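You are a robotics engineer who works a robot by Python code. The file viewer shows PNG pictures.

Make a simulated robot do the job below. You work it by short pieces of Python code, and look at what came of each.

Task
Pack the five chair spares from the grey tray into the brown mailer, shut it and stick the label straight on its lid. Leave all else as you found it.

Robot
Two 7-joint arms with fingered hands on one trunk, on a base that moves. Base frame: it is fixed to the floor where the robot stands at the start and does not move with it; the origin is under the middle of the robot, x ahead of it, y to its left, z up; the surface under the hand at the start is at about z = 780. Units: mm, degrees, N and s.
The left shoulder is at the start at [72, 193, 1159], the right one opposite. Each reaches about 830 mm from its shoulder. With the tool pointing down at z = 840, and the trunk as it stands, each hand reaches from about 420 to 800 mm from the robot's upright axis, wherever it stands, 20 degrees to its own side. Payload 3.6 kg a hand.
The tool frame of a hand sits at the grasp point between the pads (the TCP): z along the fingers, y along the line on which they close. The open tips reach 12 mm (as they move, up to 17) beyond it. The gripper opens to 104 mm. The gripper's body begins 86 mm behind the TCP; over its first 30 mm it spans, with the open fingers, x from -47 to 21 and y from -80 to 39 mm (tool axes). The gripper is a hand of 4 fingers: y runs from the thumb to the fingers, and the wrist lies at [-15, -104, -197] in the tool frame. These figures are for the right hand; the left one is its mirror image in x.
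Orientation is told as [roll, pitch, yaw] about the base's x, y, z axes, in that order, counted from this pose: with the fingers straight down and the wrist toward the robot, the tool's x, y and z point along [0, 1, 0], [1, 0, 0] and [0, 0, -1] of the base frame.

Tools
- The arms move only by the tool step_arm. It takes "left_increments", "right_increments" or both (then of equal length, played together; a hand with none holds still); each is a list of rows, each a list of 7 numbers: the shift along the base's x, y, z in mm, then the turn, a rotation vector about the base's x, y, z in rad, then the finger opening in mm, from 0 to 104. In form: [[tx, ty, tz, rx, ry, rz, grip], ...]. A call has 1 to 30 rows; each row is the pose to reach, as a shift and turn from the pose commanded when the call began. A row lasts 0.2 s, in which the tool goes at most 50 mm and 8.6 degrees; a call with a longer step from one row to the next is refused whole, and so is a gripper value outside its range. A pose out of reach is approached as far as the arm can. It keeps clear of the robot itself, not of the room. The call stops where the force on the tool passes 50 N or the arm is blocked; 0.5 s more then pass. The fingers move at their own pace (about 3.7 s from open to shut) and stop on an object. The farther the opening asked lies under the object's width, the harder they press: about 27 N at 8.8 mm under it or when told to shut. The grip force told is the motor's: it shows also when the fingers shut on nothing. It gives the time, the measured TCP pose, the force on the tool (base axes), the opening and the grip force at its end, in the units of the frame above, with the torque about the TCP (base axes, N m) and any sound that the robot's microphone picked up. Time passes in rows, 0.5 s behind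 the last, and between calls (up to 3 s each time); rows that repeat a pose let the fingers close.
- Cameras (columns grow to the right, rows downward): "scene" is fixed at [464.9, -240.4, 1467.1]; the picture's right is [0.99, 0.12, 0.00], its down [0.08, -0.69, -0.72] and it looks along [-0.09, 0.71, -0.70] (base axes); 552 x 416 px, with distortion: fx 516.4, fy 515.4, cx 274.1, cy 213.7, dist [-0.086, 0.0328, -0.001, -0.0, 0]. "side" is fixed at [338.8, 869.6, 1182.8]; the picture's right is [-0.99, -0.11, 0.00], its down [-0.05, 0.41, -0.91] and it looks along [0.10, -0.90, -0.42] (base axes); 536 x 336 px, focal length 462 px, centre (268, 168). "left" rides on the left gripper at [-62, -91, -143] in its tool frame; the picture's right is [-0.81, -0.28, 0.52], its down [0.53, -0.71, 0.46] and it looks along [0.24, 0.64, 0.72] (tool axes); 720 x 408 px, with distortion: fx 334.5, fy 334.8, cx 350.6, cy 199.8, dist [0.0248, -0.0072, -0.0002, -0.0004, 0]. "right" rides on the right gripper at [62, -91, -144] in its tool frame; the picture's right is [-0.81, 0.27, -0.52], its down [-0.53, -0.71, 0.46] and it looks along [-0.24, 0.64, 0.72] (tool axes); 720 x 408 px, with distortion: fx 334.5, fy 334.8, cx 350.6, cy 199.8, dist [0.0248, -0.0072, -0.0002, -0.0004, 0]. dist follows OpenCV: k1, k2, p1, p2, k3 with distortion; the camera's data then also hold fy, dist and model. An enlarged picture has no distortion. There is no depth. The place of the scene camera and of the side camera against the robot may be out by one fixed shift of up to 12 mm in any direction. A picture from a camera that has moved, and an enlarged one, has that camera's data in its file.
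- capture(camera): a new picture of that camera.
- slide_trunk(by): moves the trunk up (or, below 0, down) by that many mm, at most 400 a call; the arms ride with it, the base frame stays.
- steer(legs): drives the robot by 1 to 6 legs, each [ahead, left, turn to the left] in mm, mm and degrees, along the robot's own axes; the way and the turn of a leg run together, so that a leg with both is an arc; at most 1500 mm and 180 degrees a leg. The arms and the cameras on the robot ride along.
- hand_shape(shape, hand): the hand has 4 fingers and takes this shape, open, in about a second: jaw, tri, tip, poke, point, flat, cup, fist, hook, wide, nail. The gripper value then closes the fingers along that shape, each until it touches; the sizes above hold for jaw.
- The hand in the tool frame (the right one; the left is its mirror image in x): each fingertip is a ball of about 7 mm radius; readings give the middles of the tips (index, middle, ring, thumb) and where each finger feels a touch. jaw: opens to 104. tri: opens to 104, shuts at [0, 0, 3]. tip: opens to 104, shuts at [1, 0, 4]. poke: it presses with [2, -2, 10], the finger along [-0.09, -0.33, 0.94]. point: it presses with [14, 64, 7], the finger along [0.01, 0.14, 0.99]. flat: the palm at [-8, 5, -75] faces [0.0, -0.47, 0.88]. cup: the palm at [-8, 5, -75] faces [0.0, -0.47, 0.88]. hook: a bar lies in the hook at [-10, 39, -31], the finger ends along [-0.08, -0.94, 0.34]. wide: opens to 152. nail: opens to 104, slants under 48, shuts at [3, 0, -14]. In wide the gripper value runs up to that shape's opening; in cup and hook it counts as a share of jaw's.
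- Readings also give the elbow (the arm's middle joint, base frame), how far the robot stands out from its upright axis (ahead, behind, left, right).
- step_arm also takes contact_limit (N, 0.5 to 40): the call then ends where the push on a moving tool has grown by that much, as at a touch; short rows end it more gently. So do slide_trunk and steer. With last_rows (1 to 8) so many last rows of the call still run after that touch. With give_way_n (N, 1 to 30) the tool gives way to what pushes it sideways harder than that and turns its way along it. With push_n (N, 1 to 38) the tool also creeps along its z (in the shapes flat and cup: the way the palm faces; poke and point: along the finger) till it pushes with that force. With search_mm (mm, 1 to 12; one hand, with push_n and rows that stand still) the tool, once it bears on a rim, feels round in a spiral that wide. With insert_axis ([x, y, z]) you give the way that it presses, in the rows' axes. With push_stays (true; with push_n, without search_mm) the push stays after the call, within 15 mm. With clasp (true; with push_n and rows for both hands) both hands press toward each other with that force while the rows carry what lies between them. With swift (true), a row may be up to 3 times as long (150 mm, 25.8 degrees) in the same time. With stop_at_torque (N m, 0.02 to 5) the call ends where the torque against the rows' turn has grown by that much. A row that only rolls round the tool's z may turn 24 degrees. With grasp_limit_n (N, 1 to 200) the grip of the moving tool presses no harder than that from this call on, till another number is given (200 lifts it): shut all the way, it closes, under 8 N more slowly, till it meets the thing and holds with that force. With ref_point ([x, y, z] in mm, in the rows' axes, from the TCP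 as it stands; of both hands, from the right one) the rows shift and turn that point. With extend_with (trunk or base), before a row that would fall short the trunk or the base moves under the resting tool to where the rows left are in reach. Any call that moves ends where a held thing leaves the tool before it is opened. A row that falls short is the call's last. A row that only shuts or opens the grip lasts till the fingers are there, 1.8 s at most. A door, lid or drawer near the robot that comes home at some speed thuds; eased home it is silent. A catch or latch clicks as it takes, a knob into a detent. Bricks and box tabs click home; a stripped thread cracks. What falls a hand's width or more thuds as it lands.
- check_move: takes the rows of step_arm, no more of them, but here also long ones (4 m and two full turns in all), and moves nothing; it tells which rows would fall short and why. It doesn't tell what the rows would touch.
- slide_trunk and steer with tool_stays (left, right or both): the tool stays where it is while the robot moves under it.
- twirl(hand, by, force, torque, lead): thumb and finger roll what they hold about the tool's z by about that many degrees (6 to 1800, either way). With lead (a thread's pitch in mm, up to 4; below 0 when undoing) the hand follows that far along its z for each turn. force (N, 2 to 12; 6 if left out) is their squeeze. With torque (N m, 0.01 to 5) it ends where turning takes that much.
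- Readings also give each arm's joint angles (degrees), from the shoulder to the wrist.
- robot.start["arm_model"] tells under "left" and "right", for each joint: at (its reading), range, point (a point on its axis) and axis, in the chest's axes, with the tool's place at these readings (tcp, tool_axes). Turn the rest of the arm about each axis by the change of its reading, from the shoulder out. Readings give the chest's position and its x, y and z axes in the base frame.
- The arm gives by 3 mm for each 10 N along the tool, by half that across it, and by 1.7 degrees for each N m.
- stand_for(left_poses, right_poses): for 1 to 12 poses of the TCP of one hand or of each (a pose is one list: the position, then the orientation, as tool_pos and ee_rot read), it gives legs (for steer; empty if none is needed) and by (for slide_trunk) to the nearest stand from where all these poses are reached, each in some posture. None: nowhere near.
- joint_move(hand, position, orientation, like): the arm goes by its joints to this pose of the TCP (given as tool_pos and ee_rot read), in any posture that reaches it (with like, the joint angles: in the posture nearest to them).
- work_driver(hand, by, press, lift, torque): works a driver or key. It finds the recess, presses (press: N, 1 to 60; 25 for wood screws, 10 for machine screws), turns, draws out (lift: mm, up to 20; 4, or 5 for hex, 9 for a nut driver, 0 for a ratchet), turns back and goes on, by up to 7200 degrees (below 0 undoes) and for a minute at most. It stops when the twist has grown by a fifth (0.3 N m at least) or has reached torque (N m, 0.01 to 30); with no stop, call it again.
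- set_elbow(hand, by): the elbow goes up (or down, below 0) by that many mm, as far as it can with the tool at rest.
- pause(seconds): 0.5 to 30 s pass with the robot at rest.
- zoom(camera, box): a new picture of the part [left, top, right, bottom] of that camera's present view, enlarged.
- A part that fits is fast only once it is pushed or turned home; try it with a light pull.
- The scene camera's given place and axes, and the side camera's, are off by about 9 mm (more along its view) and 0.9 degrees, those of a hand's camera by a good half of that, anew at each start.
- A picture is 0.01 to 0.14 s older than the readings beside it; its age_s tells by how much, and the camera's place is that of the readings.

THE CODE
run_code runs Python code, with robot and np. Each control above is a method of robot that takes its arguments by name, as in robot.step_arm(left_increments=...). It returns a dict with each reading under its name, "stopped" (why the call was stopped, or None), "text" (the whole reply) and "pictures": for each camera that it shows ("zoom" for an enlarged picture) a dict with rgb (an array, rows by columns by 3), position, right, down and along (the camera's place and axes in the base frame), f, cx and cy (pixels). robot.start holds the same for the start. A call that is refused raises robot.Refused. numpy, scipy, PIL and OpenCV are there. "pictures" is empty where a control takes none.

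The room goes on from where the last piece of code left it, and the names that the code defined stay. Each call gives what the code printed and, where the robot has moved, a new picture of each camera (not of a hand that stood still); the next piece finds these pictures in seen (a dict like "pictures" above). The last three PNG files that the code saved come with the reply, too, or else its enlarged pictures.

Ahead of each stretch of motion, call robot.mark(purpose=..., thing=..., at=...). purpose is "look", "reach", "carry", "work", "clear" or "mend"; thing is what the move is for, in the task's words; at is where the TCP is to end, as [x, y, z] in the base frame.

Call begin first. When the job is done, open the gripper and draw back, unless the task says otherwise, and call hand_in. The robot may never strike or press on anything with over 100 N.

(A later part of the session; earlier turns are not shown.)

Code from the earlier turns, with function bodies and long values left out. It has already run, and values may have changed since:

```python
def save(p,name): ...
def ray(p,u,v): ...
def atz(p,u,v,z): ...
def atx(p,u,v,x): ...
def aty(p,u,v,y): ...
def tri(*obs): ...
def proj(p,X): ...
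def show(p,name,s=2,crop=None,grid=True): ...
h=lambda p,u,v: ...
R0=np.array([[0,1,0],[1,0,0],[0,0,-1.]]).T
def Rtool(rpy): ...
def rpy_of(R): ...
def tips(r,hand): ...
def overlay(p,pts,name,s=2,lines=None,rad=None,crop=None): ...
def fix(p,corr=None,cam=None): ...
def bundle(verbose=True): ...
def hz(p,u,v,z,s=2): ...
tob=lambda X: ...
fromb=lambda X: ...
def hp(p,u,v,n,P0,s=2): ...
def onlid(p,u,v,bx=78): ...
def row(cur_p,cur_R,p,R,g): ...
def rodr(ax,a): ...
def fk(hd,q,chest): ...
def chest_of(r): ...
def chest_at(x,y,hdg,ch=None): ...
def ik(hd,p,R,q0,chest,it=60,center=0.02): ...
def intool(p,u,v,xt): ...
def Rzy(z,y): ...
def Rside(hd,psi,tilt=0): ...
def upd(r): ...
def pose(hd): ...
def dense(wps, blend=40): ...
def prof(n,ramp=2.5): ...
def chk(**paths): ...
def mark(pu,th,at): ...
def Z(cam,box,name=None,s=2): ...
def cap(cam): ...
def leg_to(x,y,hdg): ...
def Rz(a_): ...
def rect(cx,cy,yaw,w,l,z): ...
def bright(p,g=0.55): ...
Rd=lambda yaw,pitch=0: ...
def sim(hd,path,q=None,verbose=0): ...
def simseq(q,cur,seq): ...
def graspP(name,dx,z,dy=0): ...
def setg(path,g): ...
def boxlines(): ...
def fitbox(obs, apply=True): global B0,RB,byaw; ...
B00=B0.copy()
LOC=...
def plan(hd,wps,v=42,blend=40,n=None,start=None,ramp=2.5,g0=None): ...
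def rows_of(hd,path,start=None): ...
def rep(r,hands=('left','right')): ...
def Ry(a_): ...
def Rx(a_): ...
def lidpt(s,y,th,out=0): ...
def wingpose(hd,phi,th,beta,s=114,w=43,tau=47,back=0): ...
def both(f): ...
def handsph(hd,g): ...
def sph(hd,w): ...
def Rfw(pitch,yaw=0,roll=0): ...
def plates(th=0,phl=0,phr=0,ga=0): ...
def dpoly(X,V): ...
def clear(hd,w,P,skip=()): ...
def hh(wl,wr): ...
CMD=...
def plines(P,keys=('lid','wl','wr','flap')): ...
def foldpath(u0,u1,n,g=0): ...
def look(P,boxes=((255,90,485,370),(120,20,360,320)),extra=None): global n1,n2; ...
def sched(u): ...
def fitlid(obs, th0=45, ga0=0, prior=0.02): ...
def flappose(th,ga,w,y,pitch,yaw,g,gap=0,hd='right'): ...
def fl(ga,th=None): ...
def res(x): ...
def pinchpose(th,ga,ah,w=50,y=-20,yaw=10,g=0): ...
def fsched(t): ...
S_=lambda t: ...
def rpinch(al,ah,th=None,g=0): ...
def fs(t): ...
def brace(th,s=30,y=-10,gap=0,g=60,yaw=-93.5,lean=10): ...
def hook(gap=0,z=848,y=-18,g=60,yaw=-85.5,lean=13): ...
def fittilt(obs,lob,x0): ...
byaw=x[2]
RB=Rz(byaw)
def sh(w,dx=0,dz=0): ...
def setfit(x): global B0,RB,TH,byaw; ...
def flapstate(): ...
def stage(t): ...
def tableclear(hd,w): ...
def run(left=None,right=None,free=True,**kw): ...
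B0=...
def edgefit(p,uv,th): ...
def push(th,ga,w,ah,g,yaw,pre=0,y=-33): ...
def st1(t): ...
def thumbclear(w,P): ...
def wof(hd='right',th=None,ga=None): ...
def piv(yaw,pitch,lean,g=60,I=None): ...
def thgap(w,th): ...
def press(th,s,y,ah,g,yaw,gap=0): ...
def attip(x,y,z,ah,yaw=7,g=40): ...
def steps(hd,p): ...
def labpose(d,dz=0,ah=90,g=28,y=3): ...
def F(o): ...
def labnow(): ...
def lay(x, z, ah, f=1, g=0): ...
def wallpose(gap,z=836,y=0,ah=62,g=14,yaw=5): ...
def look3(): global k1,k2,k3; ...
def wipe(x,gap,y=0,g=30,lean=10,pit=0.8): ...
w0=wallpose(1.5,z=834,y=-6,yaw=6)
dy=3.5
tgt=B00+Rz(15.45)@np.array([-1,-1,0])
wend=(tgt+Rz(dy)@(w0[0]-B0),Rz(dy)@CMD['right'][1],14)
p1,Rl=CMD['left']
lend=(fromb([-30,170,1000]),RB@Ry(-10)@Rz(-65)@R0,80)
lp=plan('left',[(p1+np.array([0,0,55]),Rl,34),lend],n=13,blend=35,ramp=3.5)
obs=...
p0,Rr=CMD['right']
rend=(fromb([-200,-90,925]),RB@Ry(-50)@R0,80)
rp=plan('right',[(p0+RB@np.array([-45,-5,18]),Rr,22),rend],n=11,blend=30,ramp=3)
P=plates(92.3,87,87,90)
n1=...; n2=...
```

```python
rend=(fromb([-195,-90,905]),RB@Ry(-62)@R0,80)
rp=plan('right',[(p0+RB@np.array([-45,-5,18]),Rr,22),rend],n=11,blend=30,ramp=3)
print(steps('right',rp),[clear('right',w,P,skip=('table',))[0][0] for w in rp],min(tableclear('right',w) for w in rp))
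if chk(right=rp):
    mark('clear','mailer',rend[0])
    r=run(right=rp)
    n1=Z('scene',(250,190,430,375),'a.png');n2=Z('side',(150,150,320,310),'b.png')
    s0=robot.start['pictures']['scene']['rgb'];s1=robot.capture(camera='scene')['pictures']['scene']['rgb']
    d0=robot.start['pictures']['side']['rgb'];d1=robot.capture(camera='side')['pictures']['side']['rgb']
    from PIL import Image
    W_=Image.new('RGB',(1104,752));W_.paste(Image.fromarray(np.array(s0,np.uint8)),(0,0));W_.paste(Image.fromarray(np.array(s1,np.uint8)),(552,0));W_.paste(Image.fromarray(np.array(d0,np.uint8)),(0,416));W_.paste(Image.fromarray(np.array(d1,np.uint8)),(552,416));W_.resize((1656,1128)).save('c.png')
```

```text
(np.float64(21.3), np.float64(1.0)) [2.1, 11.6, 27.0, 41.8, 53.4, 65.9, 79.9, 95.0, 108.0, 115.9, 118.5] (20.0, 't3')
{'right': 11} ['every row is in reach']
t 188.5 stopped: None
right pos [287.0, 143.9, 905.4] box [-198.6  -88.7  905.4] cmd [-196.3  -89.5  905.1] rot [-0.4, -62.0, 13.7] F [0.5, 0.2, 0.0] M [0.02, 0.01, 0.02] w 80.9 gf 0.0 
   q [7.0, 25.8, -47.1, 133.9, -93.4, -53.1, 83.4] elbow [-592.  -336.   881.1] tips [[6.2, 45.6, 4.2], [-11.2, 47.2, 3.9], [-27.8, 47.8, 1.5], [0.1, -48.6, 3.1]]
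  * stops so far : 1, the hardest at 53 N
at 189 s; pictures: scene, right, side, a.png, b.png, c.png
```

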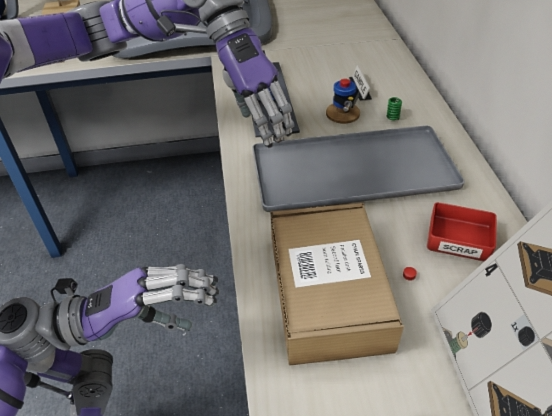

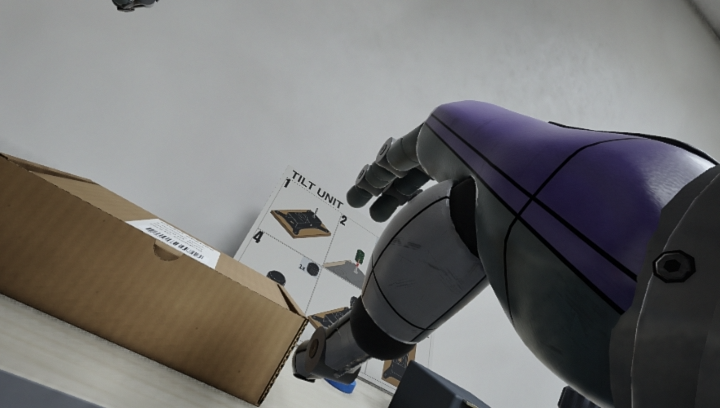

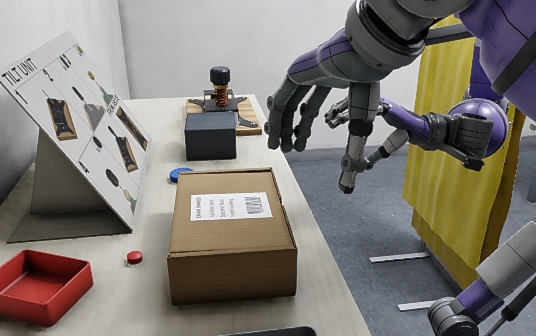

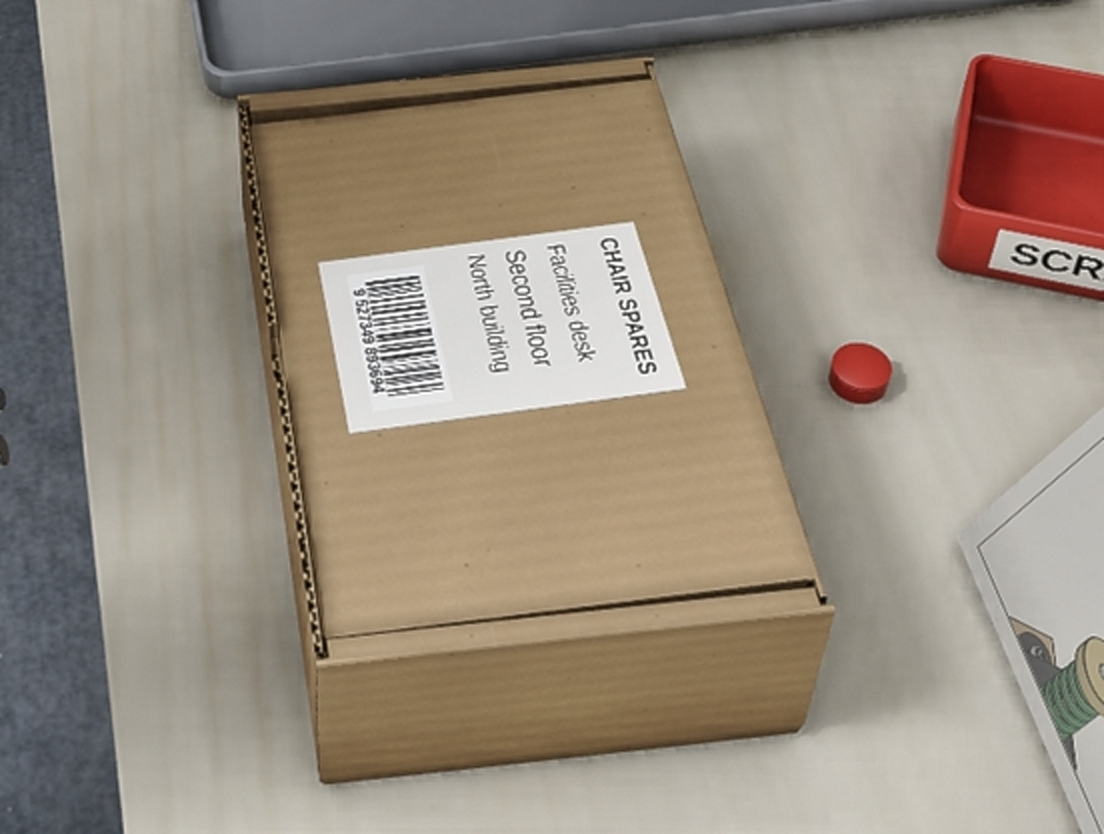

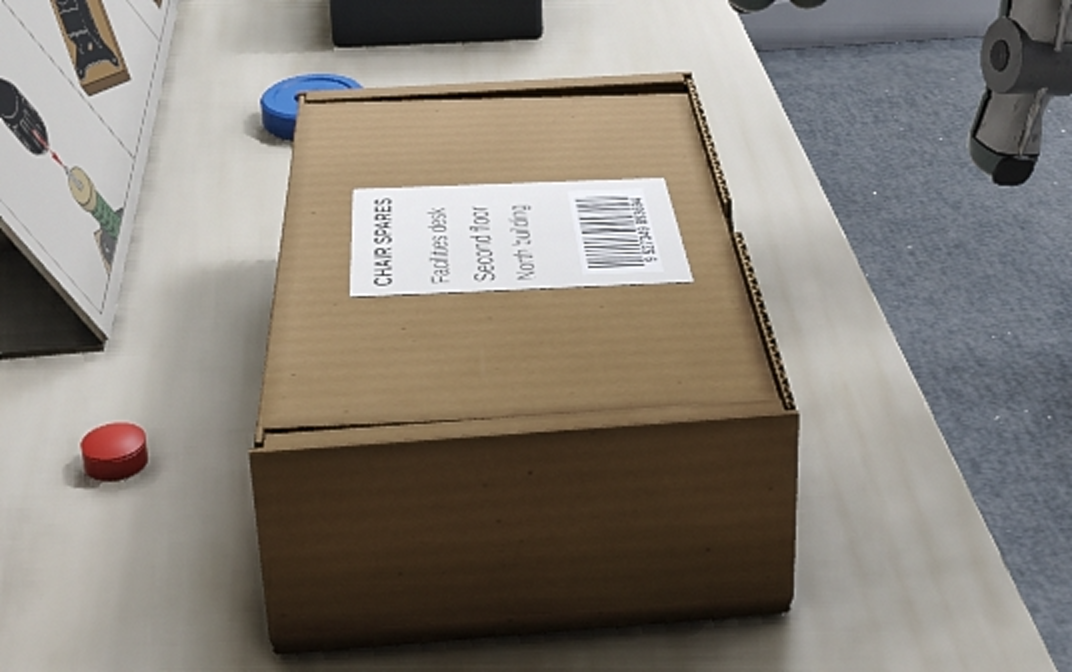

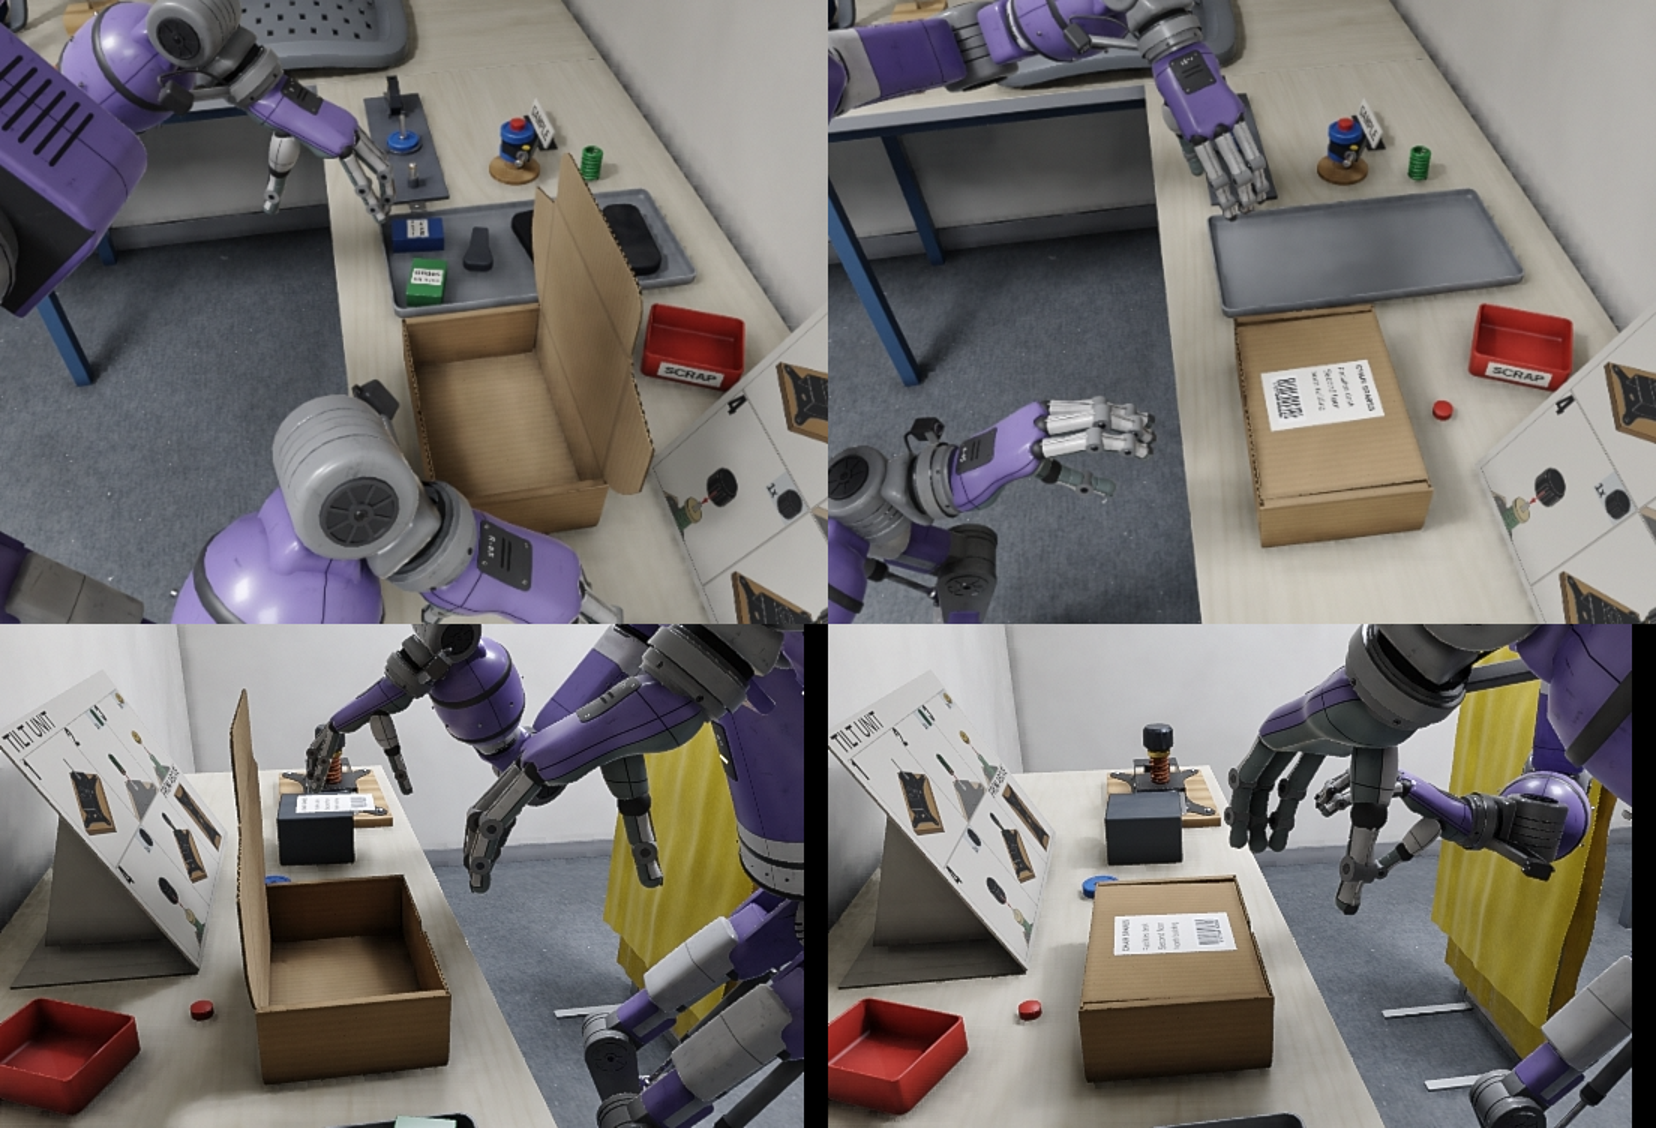

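```python
Q={}
for k,o in {'NL':[h(n1,317,262),h(n2,694,281)],'NR':[h(n1,349,433),h(n2,664,178)],'FL':[h(n1,633,222),h(n2,350,297)],'FR':[h(n1,686,388),h(n2,353,189)]}.items():
    X,e=tri(*[F(a) for a in o]);Q[k]=tob(X);print(k,Q[k],e)
for a,b in(('NL','FL'),('NR','FR')):
    d=Q[b]-Q[a];print('angle',np.degrees(np.arctan2(d[1],d[0])).round(2),'length',np.linalg.norm(d).round(1))
print('centre',np.mean(list(Q.values()),0))
k=Z('right',(90,195,270,300),'a.png')
```

```text
NL [-60.5  39.4 853.4] [0.0, 0.0]
NR [-59.1 -37.  853. ] [0.0, 0.0]
FL [ 53.9  41.1 856.4] [0.2, 0.2]
FR [ 55.  -35.1 856.5] [0.1, 0.1]
angle 0.86 length 114.4
angle 0.95 length 114.2
centre [ -2.6   2.1 854.8]
at 189 s; pictures: a.png
```

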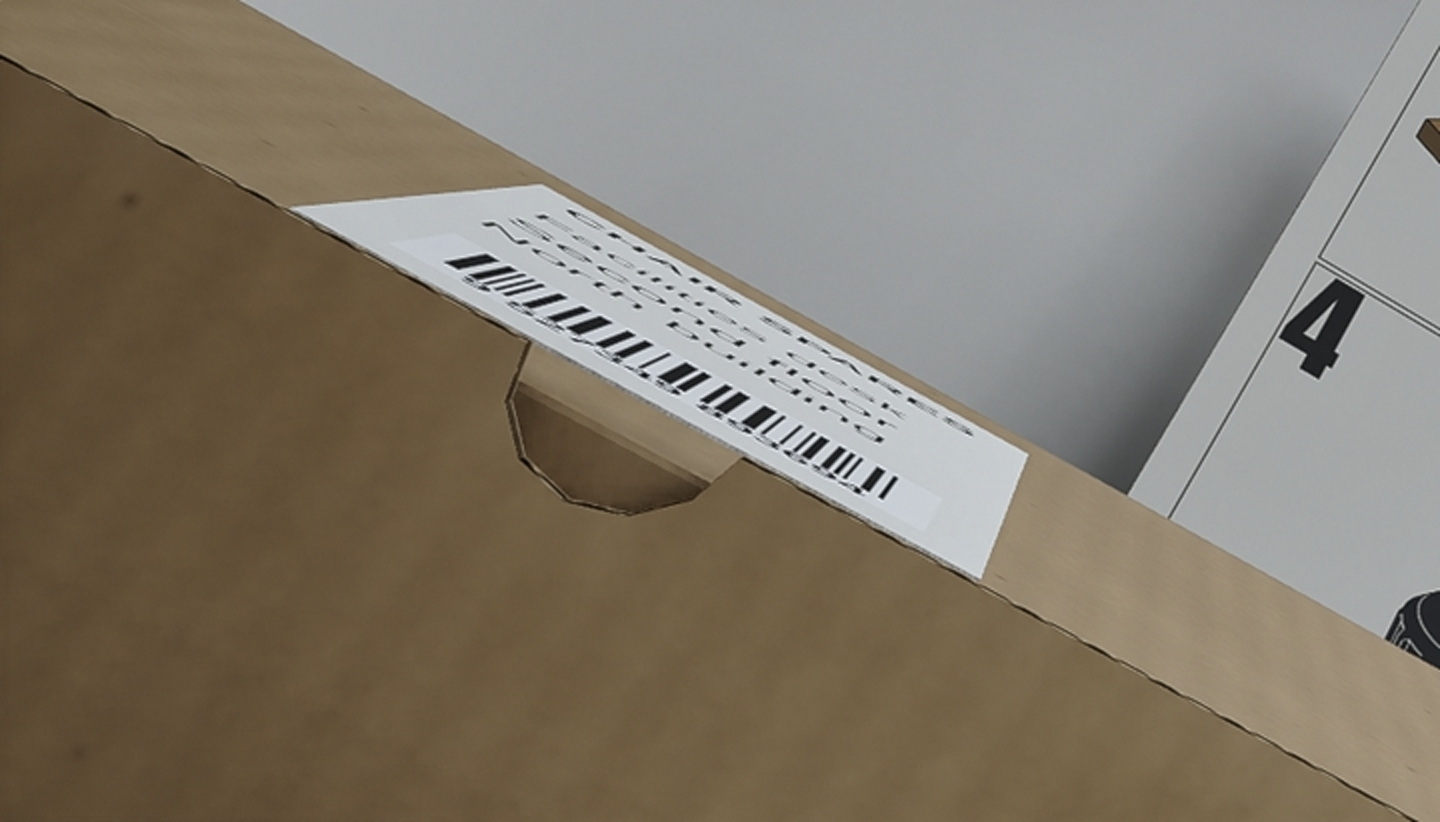

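Request:
hand_in()

```text
Handed in.
```

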